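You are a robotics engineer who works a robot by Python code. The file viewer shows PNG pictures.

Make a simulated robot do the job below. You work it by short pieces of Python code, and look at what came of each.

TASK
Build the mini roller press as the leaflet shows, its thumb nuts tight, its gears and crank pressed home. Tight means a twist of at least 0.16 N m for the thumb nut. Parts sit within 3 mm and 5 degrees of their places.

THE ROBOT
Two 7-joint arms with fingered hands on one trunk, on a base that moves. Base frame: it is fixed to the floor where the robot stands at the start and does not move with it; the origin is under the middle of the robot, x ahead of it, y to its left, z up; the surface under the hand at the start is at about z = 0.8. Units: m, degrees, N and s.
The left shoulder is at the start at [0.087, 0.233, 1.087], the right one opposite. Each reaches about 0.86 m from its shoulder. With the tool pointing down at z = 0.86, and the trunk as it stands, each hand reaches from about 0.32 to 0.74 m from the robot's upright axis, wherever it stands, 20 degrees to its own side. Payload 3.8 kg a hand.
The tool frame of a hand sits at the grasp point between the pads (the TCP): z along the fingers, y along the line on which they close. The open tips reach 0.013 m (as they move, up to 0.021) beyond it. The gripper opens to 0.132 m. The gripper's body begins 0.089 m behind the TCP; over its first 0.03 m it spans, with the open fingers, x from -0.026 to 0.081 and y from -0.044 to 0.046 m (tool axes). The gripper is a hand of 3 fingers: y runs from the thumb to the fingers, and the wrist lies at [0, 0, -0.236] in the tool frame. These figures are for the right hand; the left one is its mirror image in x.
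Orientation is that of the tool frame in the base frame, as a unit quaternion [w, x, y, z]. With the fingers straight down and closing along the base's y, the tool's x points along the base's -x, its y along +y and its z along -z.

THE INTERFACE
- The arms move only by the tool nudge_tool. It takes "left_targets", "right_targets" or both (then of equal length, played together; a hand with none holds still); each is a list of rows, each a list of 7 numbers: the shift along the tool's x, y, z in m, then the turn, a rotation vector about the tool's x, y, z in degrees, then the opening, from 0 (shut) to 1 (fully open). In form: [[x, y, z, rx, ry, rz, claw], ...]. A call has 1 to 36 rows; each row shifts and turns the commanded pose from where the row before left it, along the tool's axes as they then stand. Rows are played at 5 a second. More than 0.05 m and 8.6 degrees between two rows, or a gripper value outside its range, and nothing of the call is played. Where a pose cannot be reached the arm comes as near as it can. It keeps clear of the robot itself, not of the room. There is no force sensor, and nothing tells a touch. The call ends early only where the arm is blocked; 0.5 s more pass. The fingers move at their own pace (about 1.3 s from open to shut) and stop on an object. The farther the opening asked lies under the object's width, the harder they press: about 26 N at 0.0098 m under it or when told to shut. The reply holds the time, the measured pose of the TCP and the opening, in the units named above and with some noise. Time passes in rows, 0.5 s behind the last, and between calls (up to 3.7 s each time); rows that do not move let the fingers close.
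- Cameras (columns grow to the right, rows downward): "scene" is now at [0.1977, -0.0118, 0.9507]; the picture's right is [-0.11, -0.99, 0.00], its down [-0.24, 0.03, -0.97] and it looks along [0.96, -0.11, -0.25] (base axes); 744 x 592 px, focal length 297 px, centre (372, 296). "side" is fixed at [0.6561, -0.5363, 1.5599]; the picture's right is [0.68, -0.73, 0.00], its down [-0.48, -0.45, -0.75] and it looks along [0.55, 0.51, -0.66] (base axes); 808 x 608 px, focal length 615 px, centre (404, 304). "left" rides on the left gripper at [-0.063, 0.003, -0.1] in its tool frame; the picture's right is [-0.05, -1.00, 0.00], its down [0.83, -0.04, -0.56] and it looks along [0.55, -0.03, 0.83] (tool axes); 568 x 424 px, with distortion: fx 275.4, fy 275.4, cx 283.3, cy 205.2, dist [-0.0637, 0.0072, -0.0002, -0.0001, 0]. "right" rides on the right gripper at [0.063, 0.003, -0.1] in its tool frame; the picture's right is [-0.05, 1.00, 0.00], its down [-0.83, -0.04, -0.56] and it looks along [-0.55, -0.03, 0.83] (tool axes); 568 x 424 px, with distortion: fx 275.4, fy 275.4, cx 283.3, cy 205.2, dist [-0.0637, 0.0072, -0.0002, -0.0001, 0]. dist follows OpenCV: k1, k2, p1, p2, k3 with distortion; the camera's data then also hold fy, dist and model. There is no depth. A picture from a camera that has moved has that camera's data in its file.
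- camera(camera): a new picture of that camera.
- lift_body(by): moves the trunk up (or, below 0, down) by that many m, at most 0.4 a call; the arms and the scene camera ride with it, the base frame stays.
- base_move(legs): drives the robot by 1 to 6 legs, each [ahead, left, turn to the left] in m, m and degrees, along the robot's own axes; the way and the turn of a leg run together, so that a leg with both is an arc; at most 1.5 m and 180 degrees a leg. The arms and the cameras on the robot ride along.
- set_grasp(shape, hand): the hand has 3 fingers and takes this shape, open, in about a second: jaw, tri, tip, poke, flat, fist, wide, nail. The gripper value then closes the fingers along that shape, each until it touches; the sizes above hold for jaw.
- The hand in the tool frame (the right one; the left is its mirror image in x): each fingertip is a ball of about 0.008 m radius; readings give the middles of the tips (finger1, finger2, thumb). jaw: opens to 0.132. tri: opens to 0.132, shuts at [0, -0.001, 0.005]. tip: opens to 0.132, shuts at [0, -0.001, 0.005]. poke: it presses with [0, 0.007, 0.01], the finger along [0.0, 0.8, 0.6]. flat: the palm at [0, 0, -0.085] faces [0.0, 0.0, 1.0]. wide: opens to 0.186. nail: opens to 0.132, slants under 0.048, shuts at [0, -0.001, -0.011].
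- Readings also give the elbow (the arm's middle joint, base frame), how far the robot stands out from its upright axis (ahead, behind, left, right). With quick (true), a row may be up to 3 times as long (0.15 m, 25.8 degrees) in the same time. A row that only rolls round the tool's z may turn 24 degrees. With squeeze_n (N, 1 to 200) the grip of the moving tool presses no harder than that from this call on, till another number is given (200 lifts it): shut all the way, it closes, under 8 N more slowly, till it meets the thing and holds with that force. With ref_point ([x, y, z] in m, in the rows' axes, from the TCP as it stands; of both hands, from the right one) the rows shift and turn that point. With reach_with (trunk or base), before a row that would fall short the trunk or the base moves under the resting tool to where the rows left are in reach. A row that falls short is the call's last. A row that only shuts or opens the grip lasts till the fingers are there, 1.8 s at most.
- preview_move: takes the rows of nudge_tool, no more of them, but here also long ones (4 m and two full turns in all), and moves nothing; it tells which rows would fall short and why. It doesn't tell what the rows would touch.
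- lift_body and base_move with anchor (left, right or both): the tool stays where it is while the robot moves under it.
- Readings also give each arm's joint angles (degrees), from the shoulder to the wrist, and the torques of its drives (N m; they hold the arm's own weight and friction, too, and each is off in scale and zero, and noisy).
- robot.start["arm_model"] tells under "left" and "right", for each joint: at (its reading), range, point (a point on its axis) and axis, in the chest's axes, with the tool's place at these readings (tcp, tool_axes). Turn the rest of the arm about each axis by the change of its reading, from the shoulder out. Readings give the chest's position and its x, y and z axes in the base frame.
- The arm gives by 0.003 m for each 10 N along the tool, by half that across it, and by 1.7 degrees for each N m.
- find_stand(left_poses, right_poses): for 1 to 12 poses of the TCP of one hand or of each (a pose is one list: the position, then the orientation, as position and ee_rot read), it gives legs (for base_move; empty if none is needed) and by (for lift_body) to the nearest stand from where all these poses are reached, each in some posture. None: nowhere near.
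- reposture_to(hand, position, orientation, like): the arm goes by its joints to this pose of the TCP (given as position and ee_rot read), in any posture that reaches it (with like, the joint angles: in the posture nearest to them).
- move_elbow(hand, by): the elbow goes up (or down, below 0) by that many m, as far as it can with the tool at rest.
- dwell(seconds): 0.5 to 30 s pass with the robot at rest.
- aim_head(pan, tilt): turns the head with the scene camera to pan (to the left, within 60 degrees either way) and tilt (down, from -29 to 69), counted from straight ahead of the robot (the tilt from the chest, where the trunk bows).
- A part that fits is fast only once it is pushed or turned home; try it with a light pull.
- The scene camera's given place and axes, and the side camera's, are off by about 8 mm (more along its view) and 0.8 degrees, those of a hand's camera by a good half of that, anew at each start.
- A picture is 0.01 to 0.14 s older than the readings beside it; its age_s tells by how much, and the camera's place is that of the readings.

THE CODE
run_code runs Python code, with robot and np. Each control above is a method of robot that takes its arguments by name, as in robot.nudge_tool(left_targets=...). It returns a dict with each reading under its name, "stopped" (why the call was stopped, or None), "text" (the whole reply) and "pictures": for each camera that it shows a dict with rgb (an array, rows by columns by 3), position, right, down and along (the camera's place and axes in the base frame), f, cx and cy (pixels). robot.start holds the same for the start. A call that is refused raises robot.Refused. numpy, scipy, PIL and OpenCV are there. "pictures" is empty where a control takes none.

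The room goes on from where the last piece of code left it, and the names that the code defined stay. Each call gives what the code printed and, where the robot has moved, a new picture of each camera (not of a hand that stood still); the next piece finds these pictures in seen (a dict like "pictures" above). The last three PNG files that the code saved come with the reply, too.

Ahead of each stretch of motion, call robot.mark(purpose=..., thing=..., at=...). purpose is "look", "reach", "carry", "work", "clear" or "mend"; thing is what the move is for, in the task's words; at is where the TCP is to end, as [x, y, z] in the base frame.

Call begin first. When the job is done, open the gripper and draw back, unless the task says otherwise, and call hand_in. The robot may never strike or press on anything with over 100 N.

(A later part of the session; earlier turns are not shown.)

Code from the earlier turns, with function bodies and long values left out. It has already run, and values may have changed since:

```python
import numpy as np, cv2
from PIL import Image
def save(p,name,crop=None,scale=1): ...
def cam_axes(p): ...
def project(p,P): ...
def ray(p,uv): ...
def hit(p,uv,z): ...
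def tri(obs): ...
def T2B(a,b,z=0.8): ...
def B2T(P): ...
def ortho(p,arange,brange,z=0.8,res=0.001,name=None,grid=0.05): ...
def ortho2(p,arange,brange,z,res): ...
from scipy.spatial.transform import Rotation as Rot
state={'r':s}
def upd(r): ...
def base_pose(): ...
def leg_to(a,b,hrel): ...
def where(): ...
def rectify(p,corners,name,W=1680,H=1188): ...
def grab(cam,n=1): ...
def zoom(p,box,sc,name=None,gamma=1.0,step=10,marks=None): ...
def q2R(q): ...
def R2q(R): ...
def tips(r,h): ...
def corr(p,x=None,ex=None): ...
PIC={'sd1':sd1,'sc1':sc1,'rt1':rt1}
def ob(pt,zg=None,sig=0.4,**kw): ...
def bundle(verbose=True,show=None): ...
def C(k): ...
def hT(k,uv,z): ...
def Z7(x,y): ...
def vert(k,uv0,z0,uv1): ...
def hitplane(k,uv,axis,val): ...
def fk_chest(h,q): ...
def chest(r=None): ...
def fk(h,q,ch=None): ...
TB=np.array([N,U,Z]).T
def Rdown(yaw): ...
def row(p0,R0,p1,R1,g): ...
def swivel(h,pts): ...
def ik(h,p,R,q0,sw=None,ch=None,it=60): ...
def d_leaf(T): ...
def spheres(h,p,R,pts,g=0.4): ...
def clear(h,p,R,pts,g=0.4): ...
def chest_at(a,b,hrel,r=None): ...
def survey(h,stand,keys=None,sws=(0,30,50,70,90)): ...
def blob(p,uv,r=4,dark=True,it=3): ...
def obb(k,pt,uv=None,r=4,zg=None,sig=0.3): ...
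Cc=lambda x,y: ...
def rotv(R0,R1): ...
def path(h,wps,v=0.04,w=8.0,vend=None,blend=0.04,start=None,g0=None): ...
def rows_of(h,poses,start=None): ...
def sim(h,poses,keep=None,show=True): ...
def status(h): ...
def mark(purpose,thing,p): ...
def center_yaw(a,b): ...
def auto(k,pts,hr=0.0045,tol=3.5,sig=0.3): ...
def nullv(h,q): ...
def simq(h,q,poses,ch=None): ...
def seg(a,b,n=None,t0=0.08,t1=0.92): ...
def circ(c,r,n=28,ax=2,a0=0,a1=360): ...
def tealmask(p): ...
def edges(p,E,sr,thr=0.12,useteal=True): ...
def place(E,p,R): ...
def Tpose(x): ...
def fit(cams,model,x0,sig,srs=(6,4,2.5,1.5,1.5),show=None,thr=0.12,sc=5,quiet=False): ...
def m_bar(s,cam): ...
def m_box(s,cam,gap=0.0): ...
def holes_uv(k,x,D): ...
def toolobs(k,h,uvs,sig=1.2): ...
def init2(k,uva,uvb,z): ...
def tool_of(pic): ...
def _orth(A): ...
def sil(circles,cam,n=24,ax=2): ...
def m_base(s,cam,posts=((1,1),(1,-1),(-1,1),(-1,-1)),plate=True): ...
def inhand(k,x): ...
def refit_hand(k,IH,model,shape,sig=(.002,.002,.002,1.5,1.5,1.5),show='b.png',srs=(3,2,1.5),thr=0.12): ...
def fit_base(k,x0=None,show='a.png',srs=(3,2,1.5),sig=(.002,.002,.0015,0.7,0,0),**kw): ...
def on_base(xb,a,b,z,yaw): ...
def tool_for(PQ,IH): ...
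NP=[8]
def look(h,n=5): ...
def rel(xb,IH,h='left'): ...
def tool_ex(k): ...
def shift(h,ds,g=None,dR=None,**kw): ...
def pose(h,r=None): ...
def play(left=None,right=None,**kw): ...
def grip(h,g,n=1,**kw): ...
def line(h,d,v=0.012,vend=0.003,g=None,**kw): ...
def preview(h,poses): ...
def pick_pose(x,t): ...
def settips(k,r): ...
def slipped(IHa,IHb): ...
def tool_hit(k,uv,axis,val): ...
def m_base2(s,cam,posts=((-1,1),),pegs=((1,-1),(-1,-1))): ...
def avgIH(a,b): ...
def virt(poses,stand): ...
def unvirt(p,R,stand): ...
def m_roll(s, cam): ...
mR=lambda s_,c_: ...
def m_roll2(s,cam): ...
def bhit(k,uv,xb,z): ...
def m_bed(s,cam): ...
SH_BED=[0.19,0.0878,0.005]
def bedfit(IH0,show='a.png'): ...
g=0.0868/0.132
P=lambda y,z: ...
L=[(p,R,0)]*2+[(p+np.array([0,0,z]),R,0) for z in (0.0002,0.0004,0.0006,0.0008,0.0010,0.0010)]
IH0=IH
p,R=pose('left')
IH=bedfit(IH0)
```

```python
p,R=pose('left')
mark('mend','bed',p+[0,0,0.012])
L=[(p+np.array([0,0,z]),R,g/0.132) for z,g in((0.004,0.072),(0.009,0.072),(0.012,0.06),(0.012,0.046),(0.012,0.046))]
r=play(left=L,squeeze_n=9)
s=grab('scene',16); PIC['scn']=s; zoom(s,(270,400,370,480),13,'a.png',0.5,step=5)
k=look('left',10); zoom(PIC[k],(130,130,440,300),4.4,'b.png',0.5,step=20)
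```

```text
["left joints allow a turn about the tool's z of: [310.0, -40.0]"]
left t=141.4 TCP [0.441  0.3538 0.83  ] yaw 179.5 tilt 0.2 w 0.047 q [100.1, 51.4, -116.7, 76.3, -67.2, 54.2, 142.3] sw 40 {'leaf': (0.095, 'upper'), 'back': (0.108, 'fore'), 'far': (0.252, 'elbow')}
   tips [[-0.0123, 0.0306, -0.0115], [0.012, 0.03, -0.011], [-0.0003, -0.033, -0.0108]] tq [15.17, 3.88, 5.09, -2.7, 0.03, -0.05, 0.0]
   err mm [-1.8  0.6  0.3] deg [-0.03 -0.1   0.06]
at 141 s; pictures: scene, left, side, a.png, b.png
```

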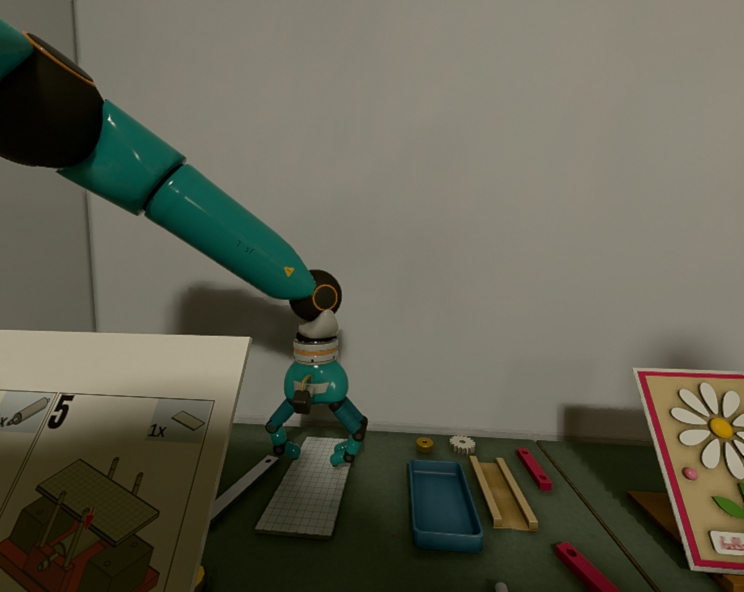

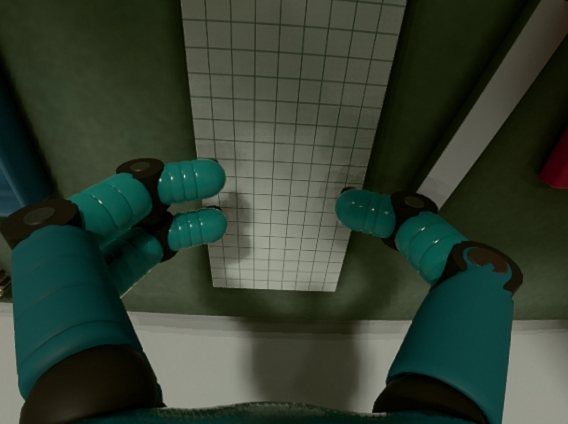

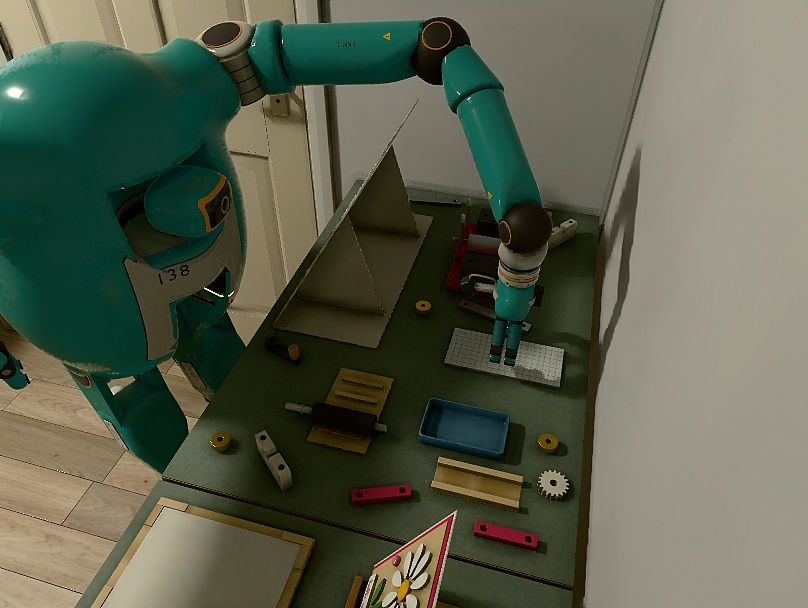

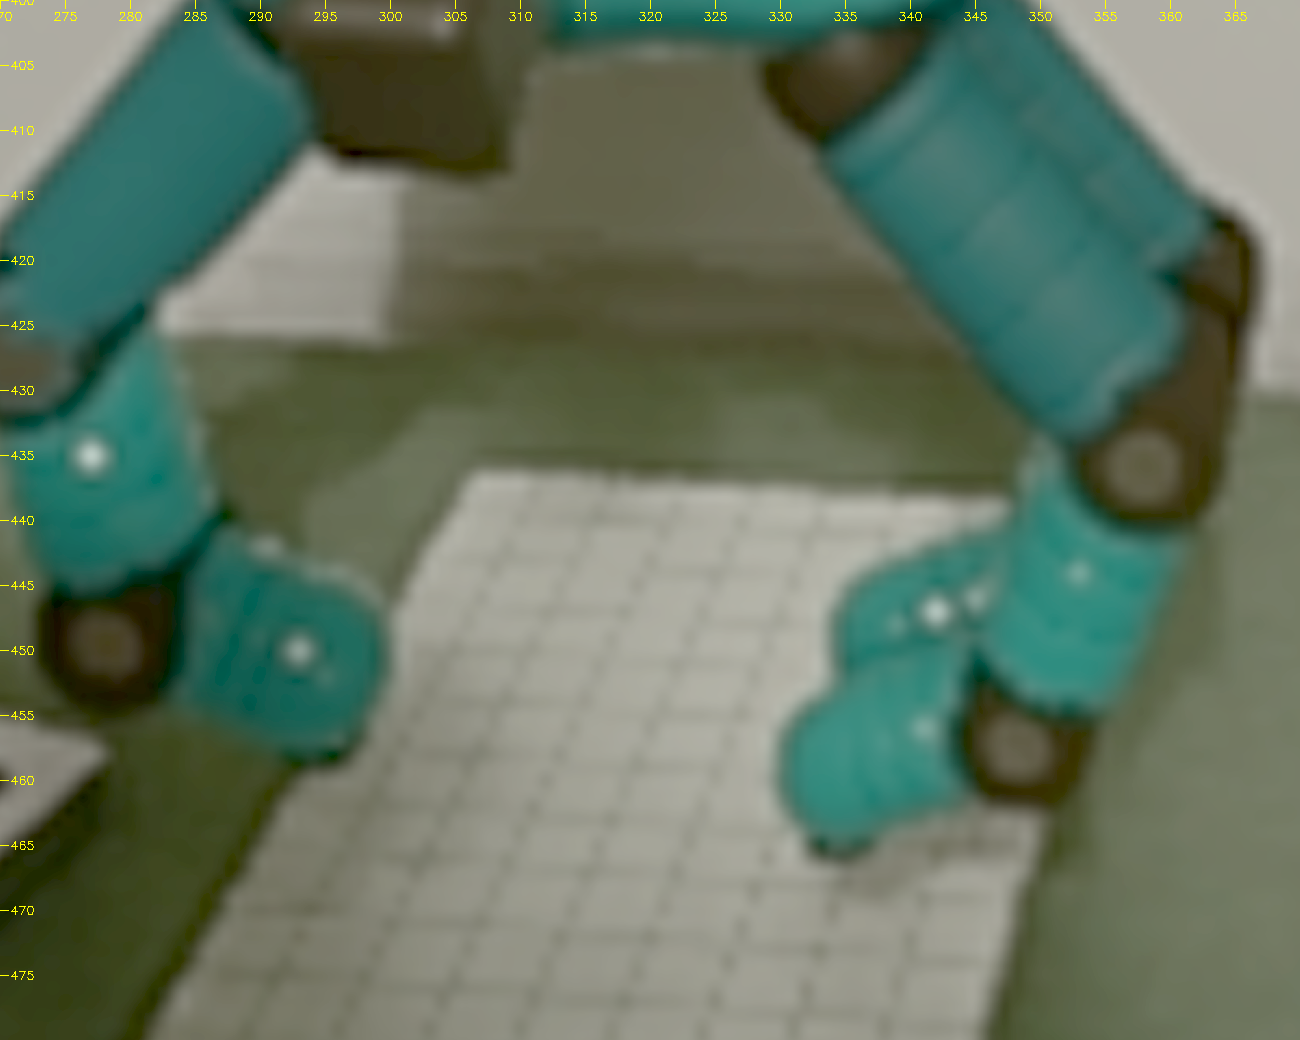

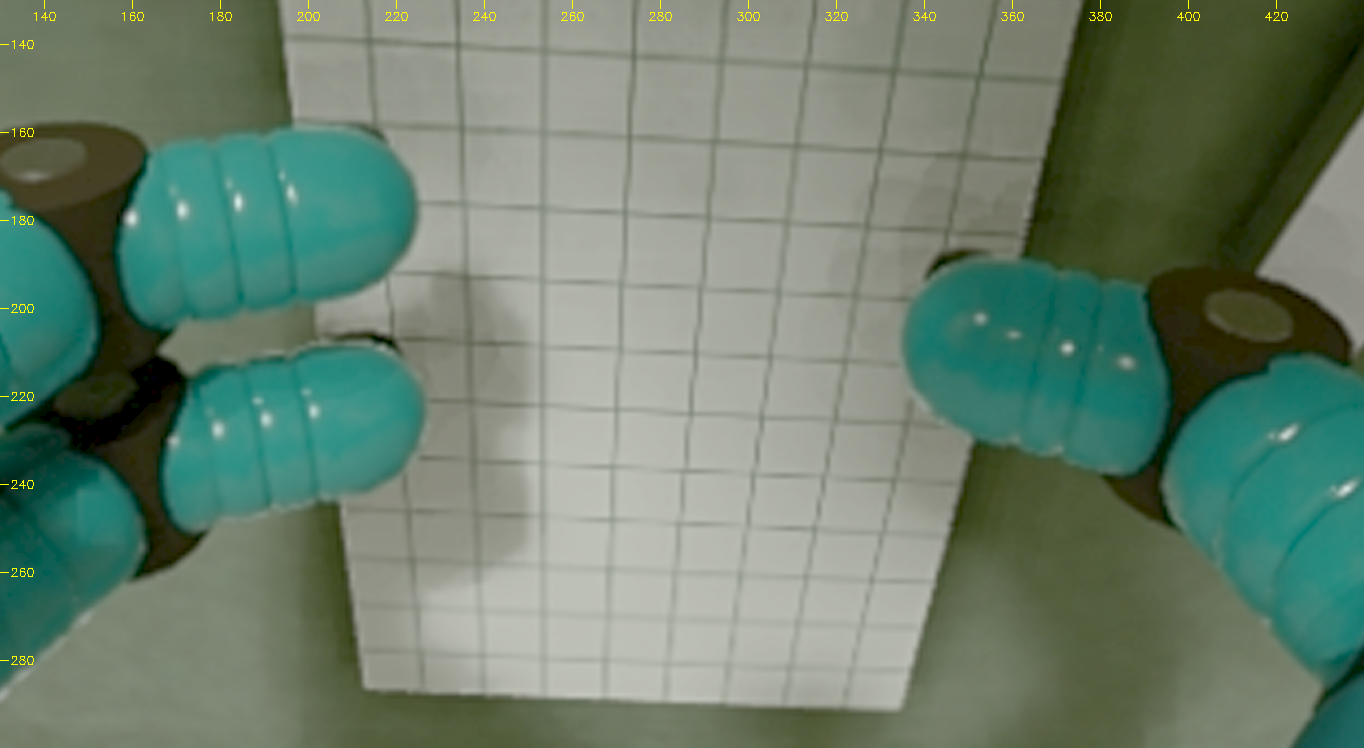

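```python
s=grab('side',8); PIC['sdw']=s; c=corr(s)
mk=[T2B(a,b,0.8) for b in np.arange(0.1,0.8,0.05) for a in(0.58,0.595)]
A=zoom(s,(560,230,630,560),3.2,None,0.5,step=20,marks=project(c,np.array(mk)))
k=look('left',6); cl=corr(PIC[k])
mk=[T2B(0.58,b,0.8) for b in np.arange(0.25,0.5,0.02)]+[T2B(0.464,0.437,0.807),T2B(0.356,0.466,0.807)]
B=zoom(PIC[k],(0,0,568,424),2.2,None,0.55,step=40,marks=project(cl,np.array(mk)))
H=max(A.shape[0],B.shape[0]); Image.fromarray(np.hstack([np.pad(i,((0,H-i.shape[0]),(0,0),(0,0))) for i in(A,B)])).save('a.png')
print('side cam pos',B2T(c['position']).round(3))
x=fit([cl],m_bed,[0.4434,0.354,0.8055,179.3,0,0]+SH_BED,[.002,.002,.002,1.5,0.3,0.3,0,0,0],srs=(4,3,2,1.5)); XBED=x
```

```text
side cam pos [ 0.464 -0.383  1.554]
fit [0.4433, 0.3556, 0.8055, 179.3063, -0.0095, 0.0653, 0.19, 0.0878, 0.005] 
  sd [0.0003, 0.0001, 0.0001, 0.0359, 0.0984, 0.1703, 0.0, 0.0, 0.0] n 71 / 120 med|e| 0.08
at 141 s; pictures: a.png
```

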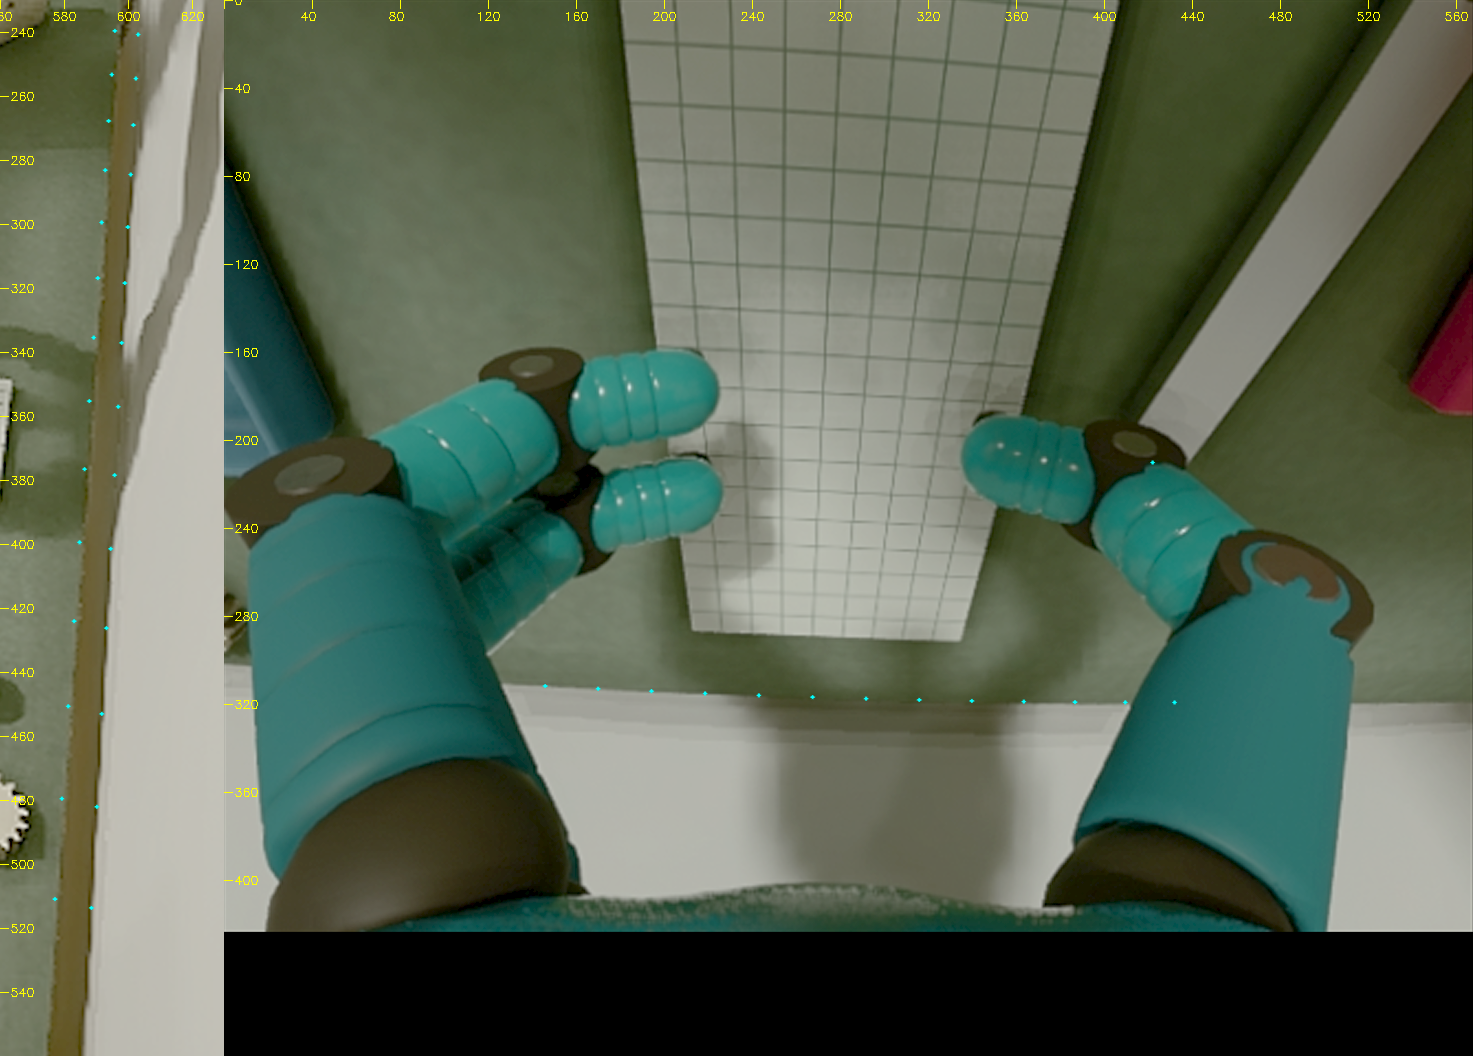

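```python
sc_=grab('scene',8); PIC['scw']=sc_
zoom(sc_,(0,0,744,480),1.9,'a.png',0.8,step=40)
zoom(PIC['sdw'],(500,0,808,608),2.2,'b.png',0.8,step=20)
print(B2T(corr(sc_)['position']))
```

```text
[0.04575748 0.24148469 1.09847771]
at 141 s; pictures: a.png, b.png
```

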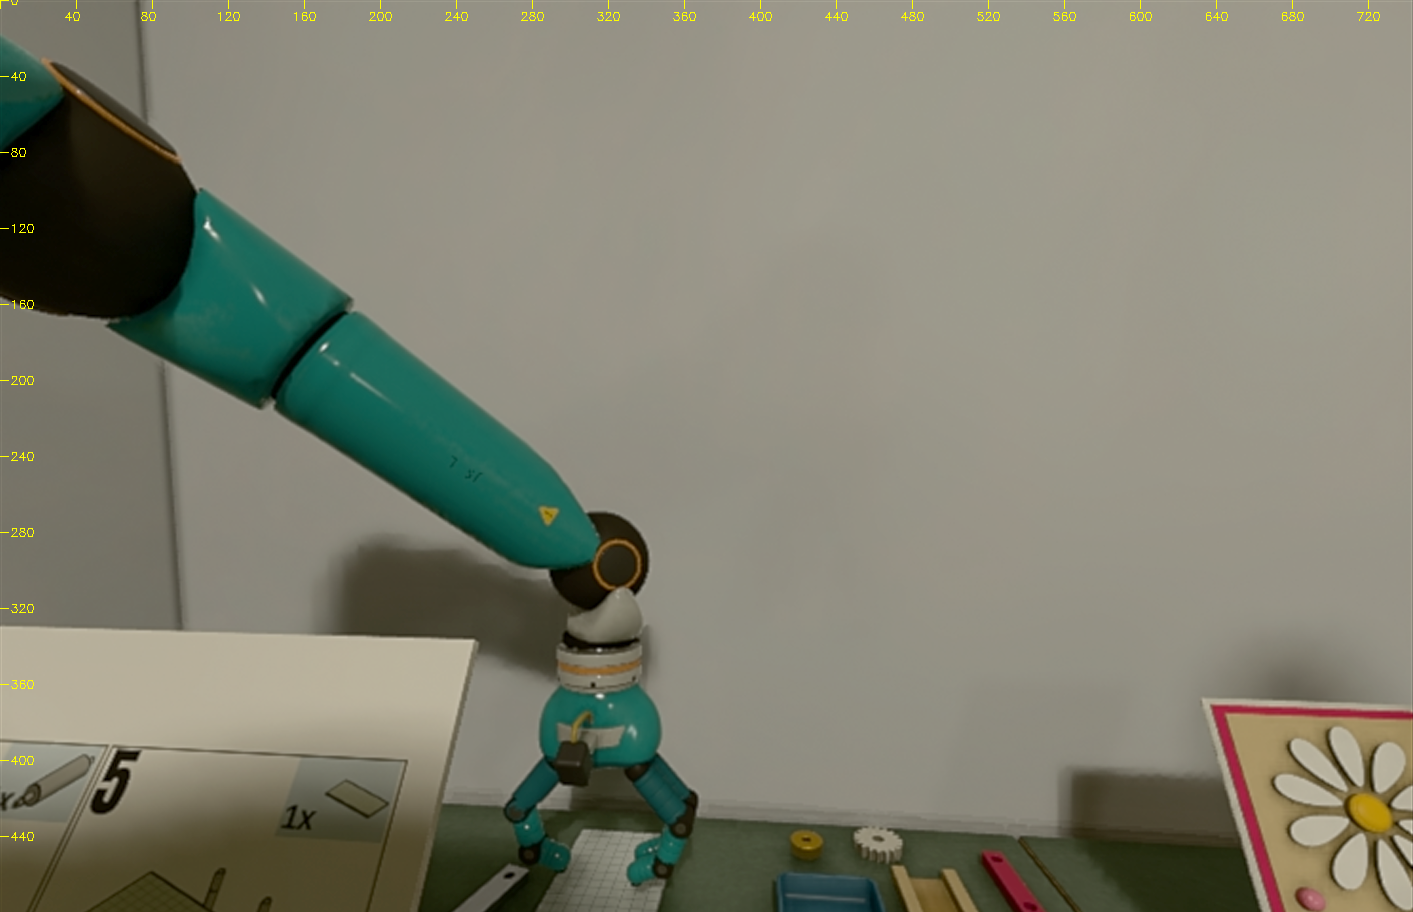

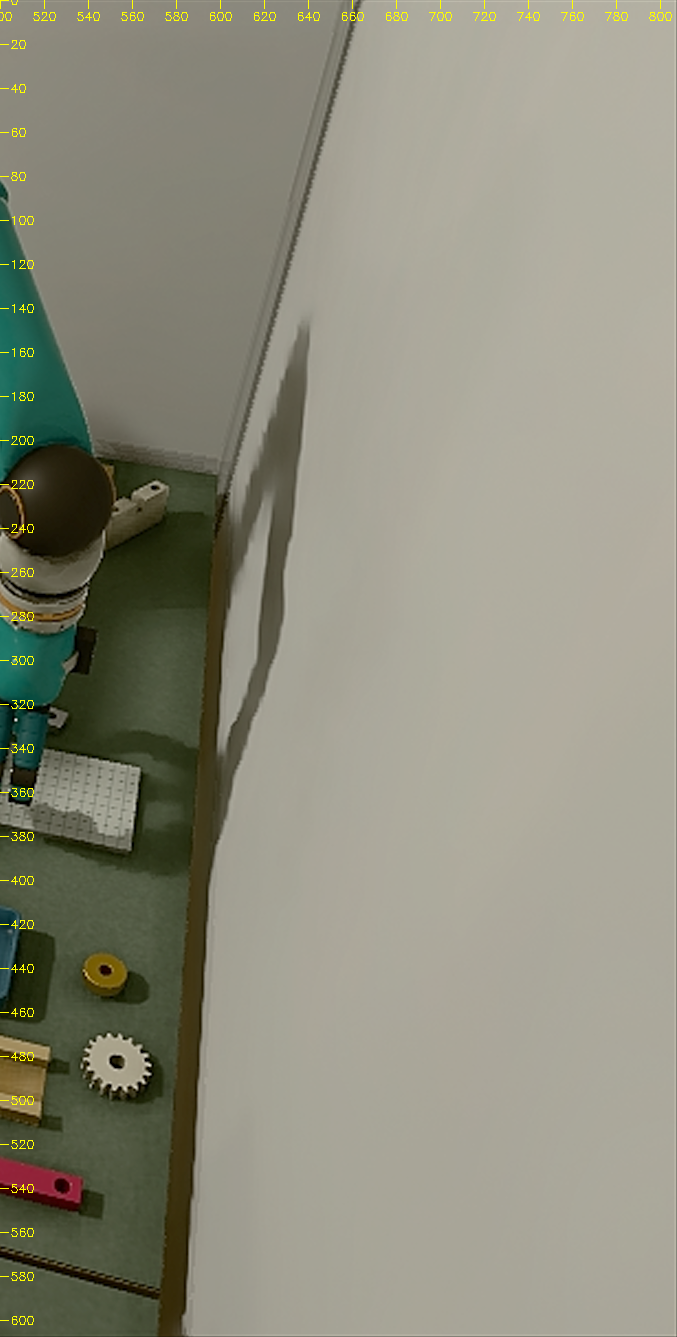

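```python
cs=corr(PIC['scw']); cd=corr(PIC['sdw'])
def darkest(p,v,u0,w=8):
    im=p['rgb'][v-2:v+3,u0-w:u0+w+1].astype(float).mean((0,2)); i=im.argmin(); 
    return u0-w+i+0.5*(im[i-1]-im[i+1])/(im[i-1]-2*im[i]+im[i+1])
L=[]
for c,pts_ in((cs,[(10,74),(40,76),(220,88),(300,94)]),(cd,[(20,657),(80,640),(140,624),(200,608)])):
    o=B2T(c['position'])[:2]; ds=[]
    for v,u0 in pts_:
        u=darkest(c,v,u0); d=(TB.T@ray(c,(u,v)))[:2]; d/=np.linalg.norm(d); ds.append(d); print(v,round(u,1),np.degrees(np.arctan2(d[1],d[0])).round(2))
    L.append((o,np.mean(ds,0)))
t=np.linalg.solve(np.c_[L[0][1],-L[1][1]],L[1][0]-L[0][0]); print('corner',L[0][0]+t[0]*L[0][1])
# top of the arm's shadow on the wall
X,e=tri([(cs,(190,285)),(cd,(638,148))]); print(B2T(X),e)
for v in(280,340,420,520): 
    print(v,PIC['sdw']['rgb'][v,570:612].astype(int).sum(1).tolist())
```

```text
10 72.6 48.28
40 74.5 48.3
220 86.9 48.36
300 92.4 48.39
20 657.4 83.87
80 641.1 83.88
140 624.9 83.89
200 608.8 83.91
corner [0.59727266 0.86117277]
[0.59730534 0.64750539 1.06735178] [array([1.1, 1.4]), array([-0.2, -2. ])]
280 [119, 120, 117, 117, 119, 122, 121, 121, 125, 124, 126, 123, 129, 121, 120, 123, 117, 114, 111, 116, 117, 111, 102, 102, 86, 89, 88, 88, 94, 98, 98, 98, 81, 223, 345, 377, 391, 394, 401, 400, 403, 403]
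340 [84, 85, 83, 81, 83, 78, 89, 81, 81, 71, 77, 78, 76, 76, 69, 72, 82, 80, 83, 92, 108, 84, 80, 86, 87, 87, 93, 85, 101, 290, 278, 307, 306, 179, 139, 155, 167, 170, 173, 173, 194, 322]
420 [175, 171, 168, 167, 162, 170, 173, 168, 156, 149, 143, 149, 158, 153, 125, 95, 83, 93, 94, 93, 98, 100, 93, 62, 261, 398, 369, 416, 415, 413, 414, 417, 414, 416, 414, 417, 417, 417, 419, 418, 422, 420]
520 [149, 149, 150, 151, 154, 155, 153, 140, 82, 86, 88, 88, 82, 82, 81, 83, 84, 81, 54, 297, 392, 369, 414, 411, 413, 414, 414, 417, 414, 413, 409, 409, 408, 409, 410, 408, 410, 409, 410, 407, 409, 408]
at 141 s; pictures: none, as the robot has not moved
```

```python
Rx=lambda d:Rot.from_euler('x',d,degrees=True).as_matrix()
FT=np.array([0,0.0738,0.005])
def fpose(a,b,z,yaw,beta):
    R=Rdown(yaw)@Rx(beta); return T2B(a,b,z)-R@FT,R
p,R=pose('left')
b0=0.3556+0.00115+0.006; an=0.4433-0.095
A0=fpose(an-0.014,b0,0.832,89.3,4); A1=fpose(an-0.014,b0,0.8105,89.3,4); A2=fpose(0.407-0.0072-0.006,b0-0.0006,0.8105,89.3,4)
L=path('left',[(p+[0,0,0.012],R@Rot.from_euler('z',12,degrees=True).as_matrix(),0.5),(A0[0],A0[1],1.0),(A1[0],A1[1],1.0)],v=0.02,w=12,vend=0.004,blend=0.012)
print(len(L),[round(float(np.degrees(np.arctan2(-(TB.T@l[1])[0,1],(TB.T@l[1])[1,1]))),0) for l in L])
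sim('left',L+[(A2[0],A2[1],1.0)]); 
print(max(np.linalg.norm(r_[3:6]) for r_ in rows_of('left',L)))
```

```text
11 [174.0, 164.0, 152.0, 141.0, 130.0, 118.0, 107.0, 95.0, 89.0, 89.0, 89.0]
sim left 12 rows; q [  95.   52. -110.   73.  -75.   55.   53.] sw 34 maxdq 18 {'leaf': (0.08, 'upper', 11), 'back': (0.036, 'fing', 11), 'far': (0.215, 'elbow', 8)}
11.448746794190155
at 141 s; pictures: none, as the robot has not moved
```

```python
L=path('left',[(p+[0,0,0.012],R@Rot.from_euler('z',12,degrees=True).as_matrix(),0.5),(A0[0],A0[1],1.0),(A1[0],A1[1],1.0)],v=0.02,w=8.3,vend=0.004,blend=0.012)
mark('reach','bed',A1[0])
r=play(left=L,squeeze_n=200)
def bedw(x0,sig=(.003,.003,.002,1.5,0.5,0.5),srs=(6,4,2,1.5),show='a.png'):
    k=look('left',5)
    x=fit([corr(PIC[k])],m_bed,list(x0[:6])+SH_BED,list(sig)+[0,0,0],srs=srs,show=show); IH=inhand(k,x)
    for t,rr in zip(np.array(state['r']['left_fingertips']),(8,8,9)):
        q=IH[1].T@(t-IH[0])*1000; h=q[0]-95; print('  tip lat %.1f h %.1f v %.1f gap %.1f angle %.0f  above table %.1f'%(q[1],h,q[2],np.hypot(h,q[2])-rr,np.degrees(np.arctan2(q[2],h)),q[2]+4.7-rr))
    return x,IH
XBED,IH=bedw(XBED)
```

```text
["left joints allow a turn about the tool's z of: [240.0, -120.0]"]
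left t=144.5 TCP [0.4061 0.362  0.8204] yaw 89.5 tilt 3.9 w 0.132 q [97.8, 57.6, -113.1, 90.9, -82.9, 51.4, 66.6] sw 35 {'leaf': (0.096, 'upper'), 'back': (0.097, 'fing'), 'far': (0.217, 'elbow')}
   tips [[-0.012, 0.0738, 0.0057], [0.0117, 0.0747, 0.0053], [-0.0001, -0.0752, 0.0048]] tq [14.04, 3.86, 5.5, -1.89, -0.13, -0.16, 0.03]
   err mm [-1.5  0.2 -0.2] deg [-0.07  0.33 -0.25]
fit [0.4436, 0.3566, 0.8053, 179.4155, -0.0912, -0.0458, 0.19, 0.0878, 0.005] 
  sd [0.0001, 0.0, 0.0001, 0.0415, 0.0961, 0.0911, 0.0, 0.0, 0.0] n 111 / 120 med|e| 0.09
in hand t [  6.8 -35.3  18.1] rot [-3.95 -0.26 -0.16]
  tip lat -19.2 h 14.6 v 4.7 gap 7.3 angle 18  above table 1.4
  tip lat 4.5 h 15.6 v 5.2 gap 8.4 angle 18  above table 1.9
  tip lat -6.9 h -134.0 v 16.0 gap 125.9 angle 173  above table 11.7
at 145 s; pictures: scene, left, side, a.png
```

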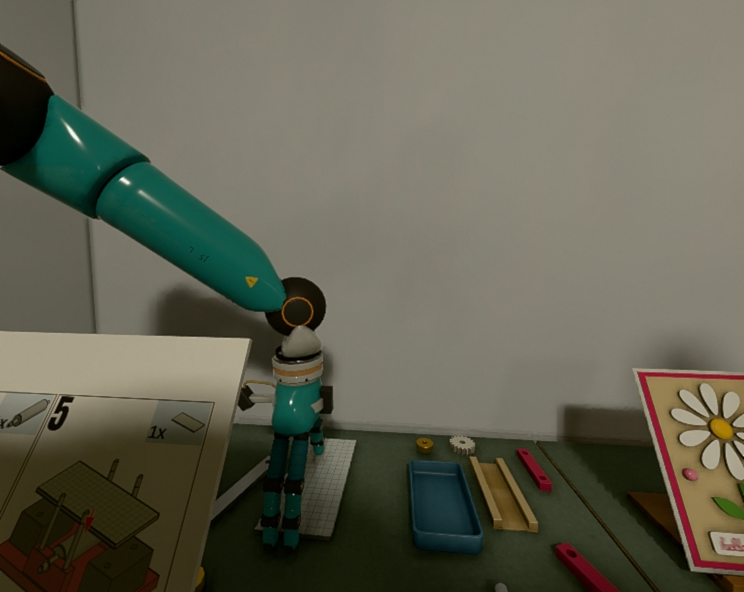

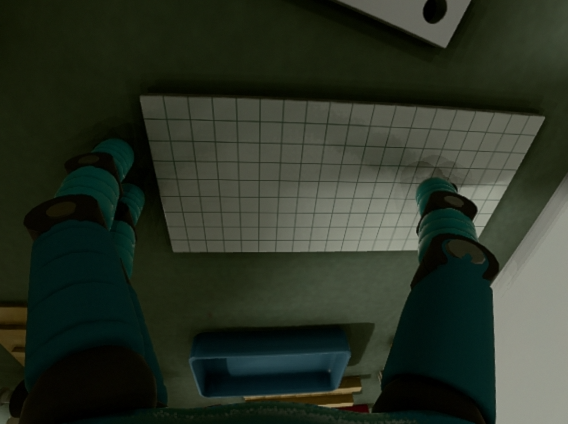

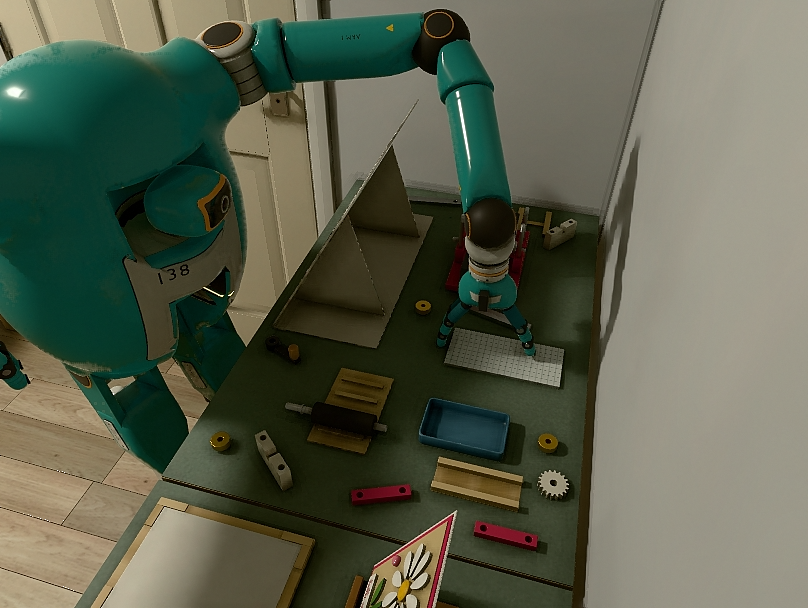

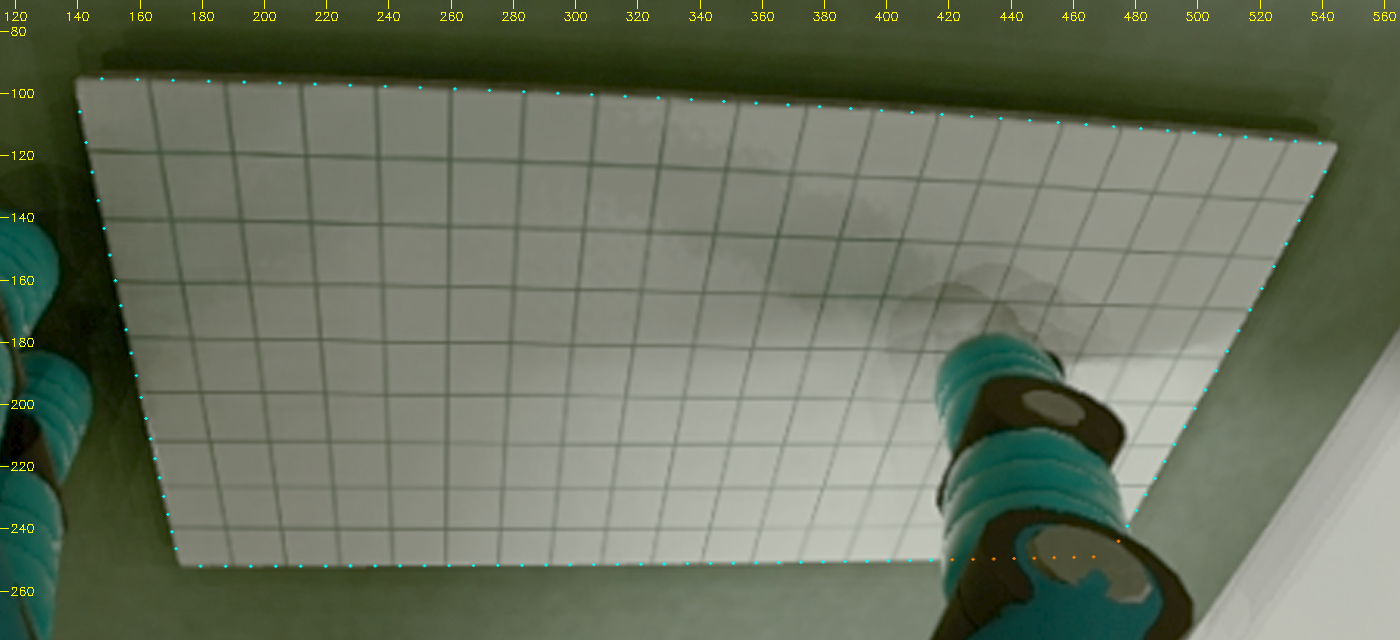

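```python
p,R=pose('left'); d=np.array([0.0645,-0.0006,-0.0005])
mark('work','bed',p+TB@d)
r=line('left',d,v=0.009,vend=0.002)
x0=XBED.copy(); x0[0]+=0.0565
XBED,IH=bedw(x0)
```

```text
["left joints allow a turn about the tool's z of: [220.0, -130.0]"]
left t=146.8 TCP [0.4694 0.3613 0.819 ] yaw 89.4 tilt 3.6 w 0.132 q [93.8, 51.7, -108.2, 71.4, -75.0, 56.3, 51.4] sw 33 {'leaf': (0.078, 'upper'), 'back': (0.033, 'fing'), 'far': (0.243, 'elbow')}
   tips [[-0.0122, 0.0765, 0.0046], [0.0118, 0.077, 0.0033], [-0.0001, -0.0752, 0.0048]] tq [15.21, 4.72, 5.55, -3.76, -0.49, -0.6, -0.02]
   err mm [-2.4 -2.1 -1.5] deg [-0.24 -0.07 -0.14]
fit [0.5014, 0.3543, 0.8027, 179.0696, -0.3683, 7.4161, 0.19, 0.0878, 0.005] 
  sd [0.0002, 0.0001, 0.0001, 0.0738, 0.1163, 0.166, 0.0, 0.0, 0.0] n 101 / 120 med|e| 0.29
in hand t [  5.2 -29.4  20.2] rot [-3.89  7.21  0.05]
  tip lat -15.7 h 11.8 v 10.5 gap 7.8 angle 42  above table 7.2
  tip lat 8.3 h 12.2 v 8.7 gap 7.0 angle 35  above table 5.4
  tip lat -3.2 h -139.6 v 19.0 gap 131.9 angle 172  above table 14.7
at 147 s; pictures: scene, left, side, a.png
```

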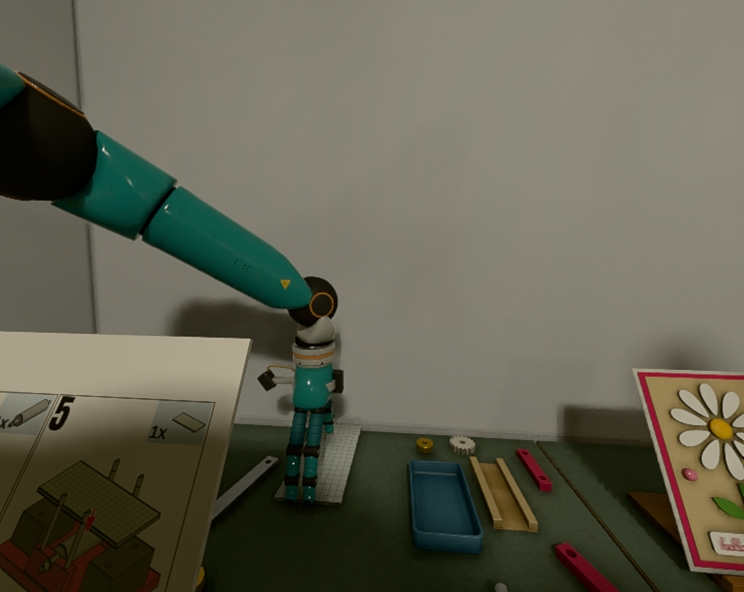

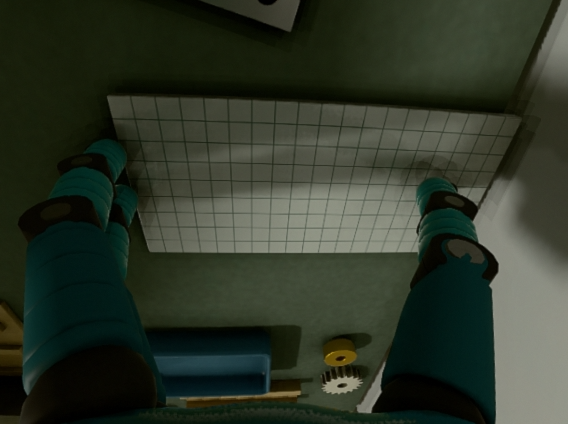

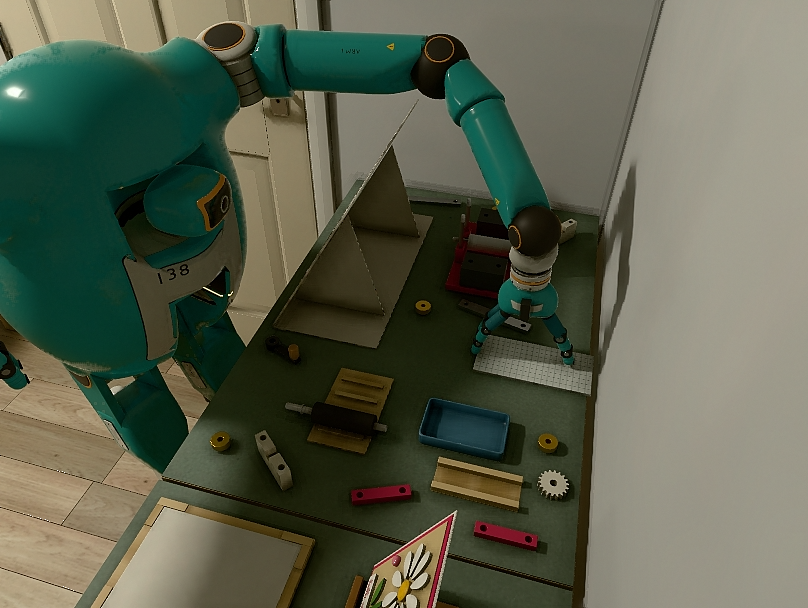

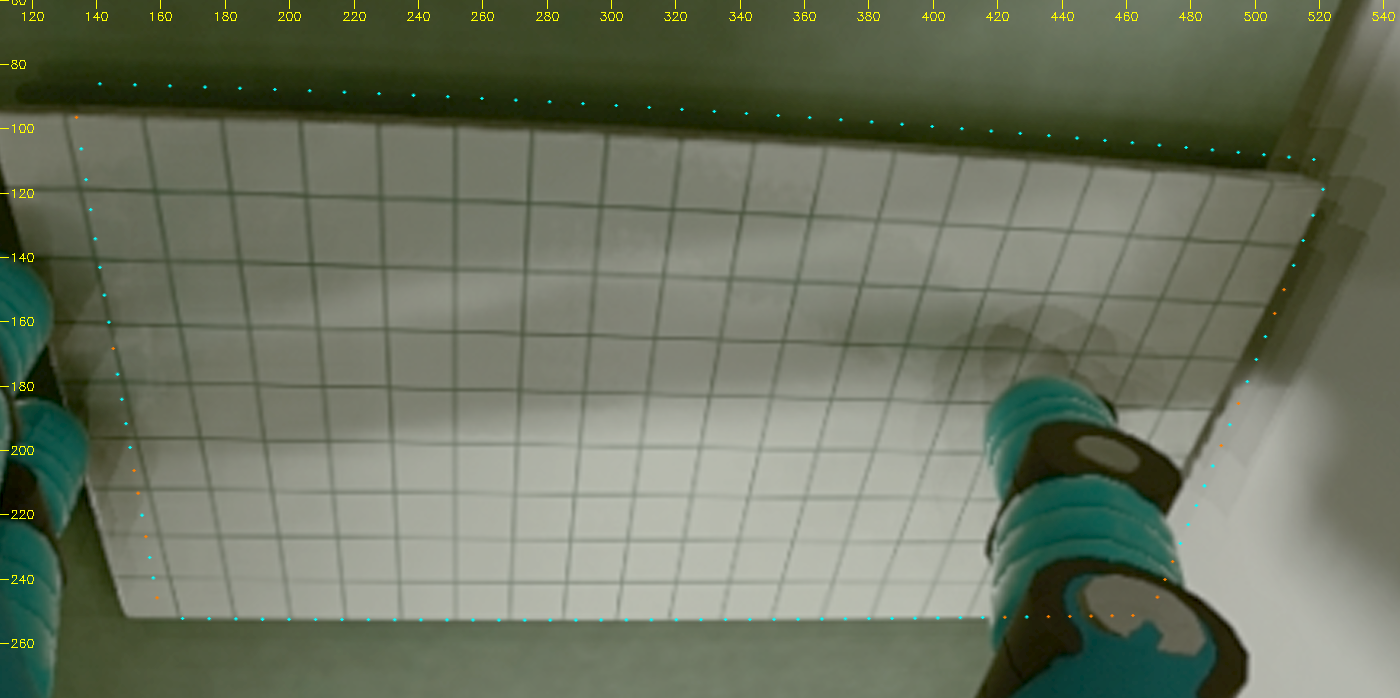

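```python
k='lt%d'%NP[0]; c=corr(PIC[k])
for uv in[(107,95),(149,252),(521,117)]: print(B2T(hit(c,uv,0.8053)).round(4))
x0=np.array([0.495,0.3555,0.8053,179.6,0,0])
P=[B2T(hit(c,uv,0.8053)) for uv in[(149,252),(521,117)]]; x0[:2]=((P[0]+P[1])/2)[:2]
XBED,IH=bedw(x0,srs=(3,2,1.5))
s=grab('side',8); zoom(s,(540,330,620,420),10,'b.png',0.6,step=10)
zoom(PIC['lt%d'%NP[0]],(440,0,568,240),4.5,'c.png',0.5,step=20)
```

```text
[0.3992 0.3971 0.8053]
[0.3976 0.3087 0.8053]
[0.588  0.3948 0.8053]
fit [0.4933, 0.352, 0.8056, 179.2245, -0.1725, 0.0435, 0.19, 0.0878, 0.005] 
  sd [0.0001, 0.0, 0.0001, 0.0483, 0.103, 0.0853, 0.0, 0.0, 0.0] n 97 / 120 med|e| 0.09
in hand t [  7.6 -21.5  16.9] rot [-3.68 -0.16  0.15]
  tip lat -19.6 h 3.7 v 5.9 gap -1.0 angle 58  above table 2.6
  tip lat 4.4 h 4.2 v 7.3 gap 0.4 angle 60  above table 4.0
  tip lat -7.9 h -147.8 v 15.5 gap 139.6 angle 174  above table 11.2
at 147 s; pictures: a.png, b.png, c.png
```

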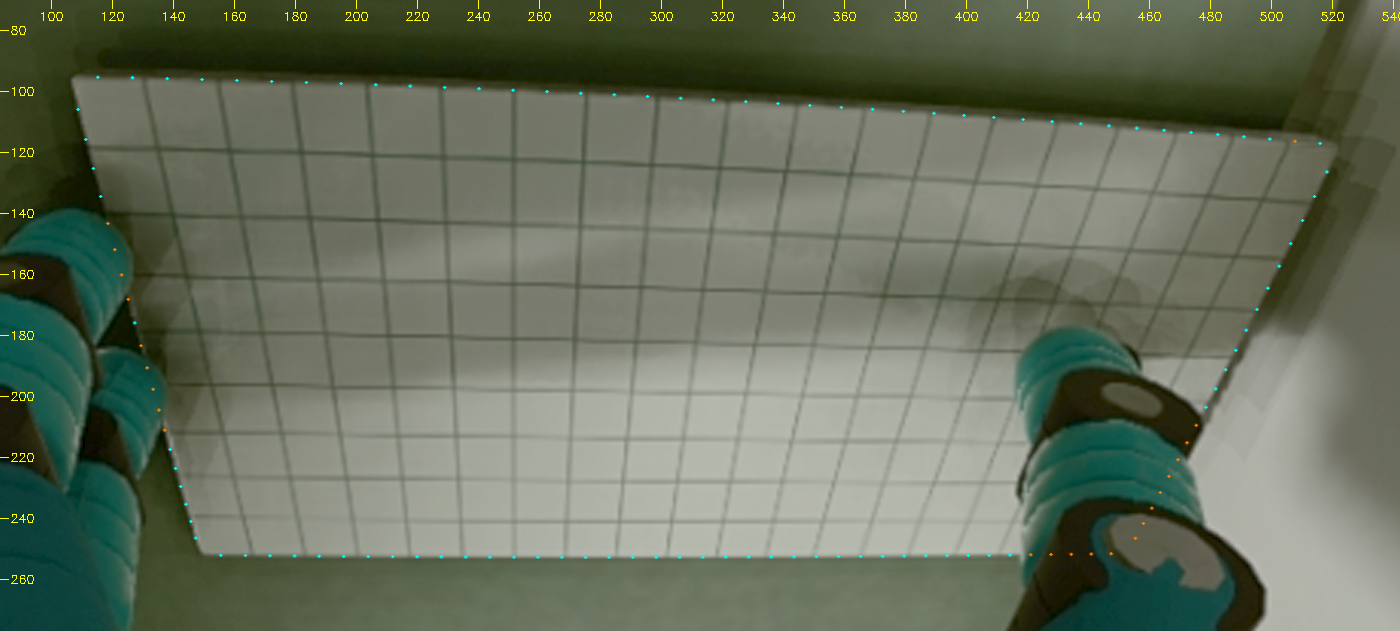

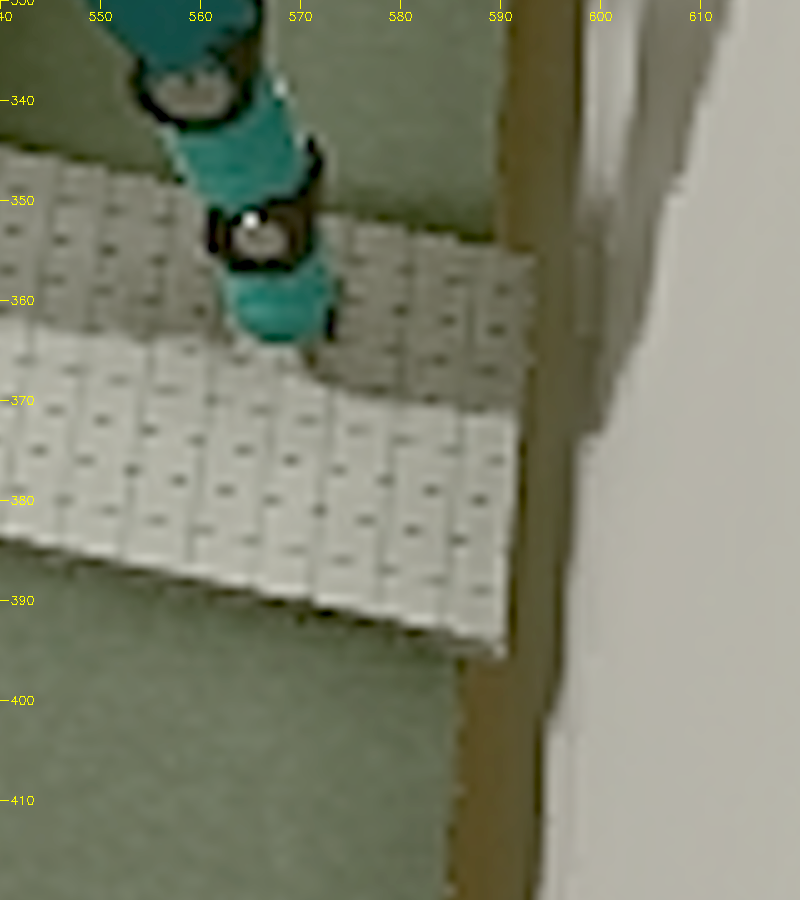

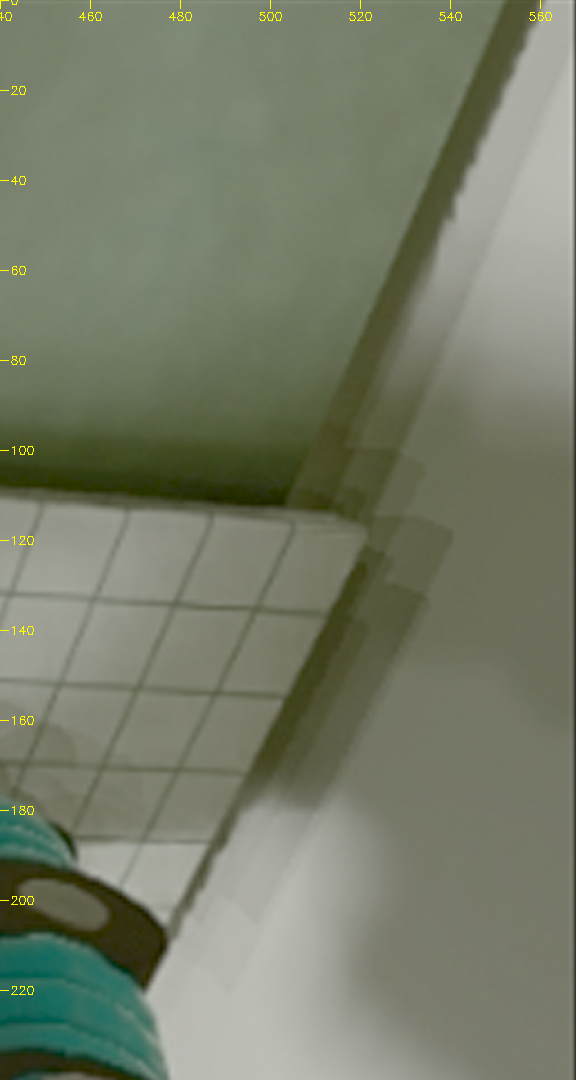

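```python
p,R=pose('left')
D=[(-0.004,0,0),(-0.0075,0,-0.0005),(-0.0075,0,-0.0022),(-0.006,0,-0.0026),(-0.0035,0,-0.0032),(-0.001,0,-0.0037),(0.0015,0,-0.0038),(0.0035,0,-0.0038)]
mark('mend','bed',p+TB@np.array(D[-1]))
r=play(left=[(p+TB@np.array(d),R,1.0) for d in D])
def bedg(guess,**kw):
    # best of a few starts along the bed
    k=look('left',5); c=corr(PIC[k]); best=None
    for g_ in guess:
        x=fit([c],m_bed,list(g_[:6])+SH_BED,[.003,.003,.002,1.5,1.5,1,0,0,0],srs=(5,3,2,1.5),quiet=True)
        P,Q=Tpose(x); E=place(m_bed(x[6:],None),P,Q); m=edges(c,E,1.5,thr=0.3); sc_=(np.abs(((project(c,E[:,:3])-m[0])*m[1]).sum(1))[m[2]]<0.4).sum()
        if best is None or sc_>best[0]: best=(sc_,x)
    x=fit([c],m_bed,list(best[1][:6])+SH_BED,[.003,.003,.002,1.5,1.5,1,0,0,0],srs=(1.5,),show='a.png'); IH=inhand(k,x)
    for t,rr in zip(np.array(state['r']['left_fingertips']),(8,8,9)):
        q=IH[1].T@(t-IH[0])*1000; h=q[0]-95; print('  tip lat %.1f h %.1f v %.1f gap %.1f angle %.0f'%(q[1],h,q[2],np.hypot(h,q[2])-rr,np.degrees(np.arctan2(q[2],h))))
    P,Q=Tpose(x); print('corners',[B2T(P+Q@np.array([sx*0.095,sy*0.0439,0])).round(4).tolist() for sx in(1,-1) for sy in(1,-1)])
    return x,IH
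XBED,IH=bedg([XBED[:6]+[d,db,0,0,0,0] for d in(0,0.003,0.006,0.009) for db in(0,0.003)])
```

```text
["left joints allow a turn about the tool's z of: [220.0, -130.0]"]
left t=148.9 TCP [0.4699 0.3602 0.817 ] yaw 89.3 tilt 3.1 w 0.132 q [94.0, 50.8, -109.5, 70.1, -73.2, 55.8, 50.2] sw 34 {'leaf': (0.077, 'upper'), 'back': (0.033, 'fing'), 'far': (0.248, 'elbow')}
   tips [[-0.0117, 0.0788, 0.0036], [0.0114, 0.0782, 0.0038], [-0.0001, -0.0752, 0.0048]] tq [16.81, 6.95, 4.69, -5.71, -1.75, -1.51, -0.04]
   err mm [-4.5  0.3 -0.3] deg [-0.39  0.06  0.09]
fit [0.494, 0.353, 0.8049, 179.4752, -0.1456, -0.04, 0.19, 0.0878, 0.005] 
  sd [0.0001, 0.0, 0.0001, 0.0462, 0.1024, 0.0835, 0.0, 0.0, 0.0] n 101 / 120 med|e| 0.11
in hand t [  7.1 -21.6  13. ] rot [-3.28 -0.35 -0.11]
  tip lat -19.1 h 5.7 v 3.6 gap -1.2 angle 32
  tip lat 4.0 h 5.2 v 3.5 gap -1.7 angle 34
  tip lat -7.2 h -148.0 v 11.3 gap 139.5 angle 176
corners [[0.3986, 0.31, 0.8051], [0.3994, 0.3978, 0.8051], [0.5886, 0.3082, 0.8046], [0.5894, 0.396, 0.8046]]
at 149 s; pictures: scene, left, side, a.png
```

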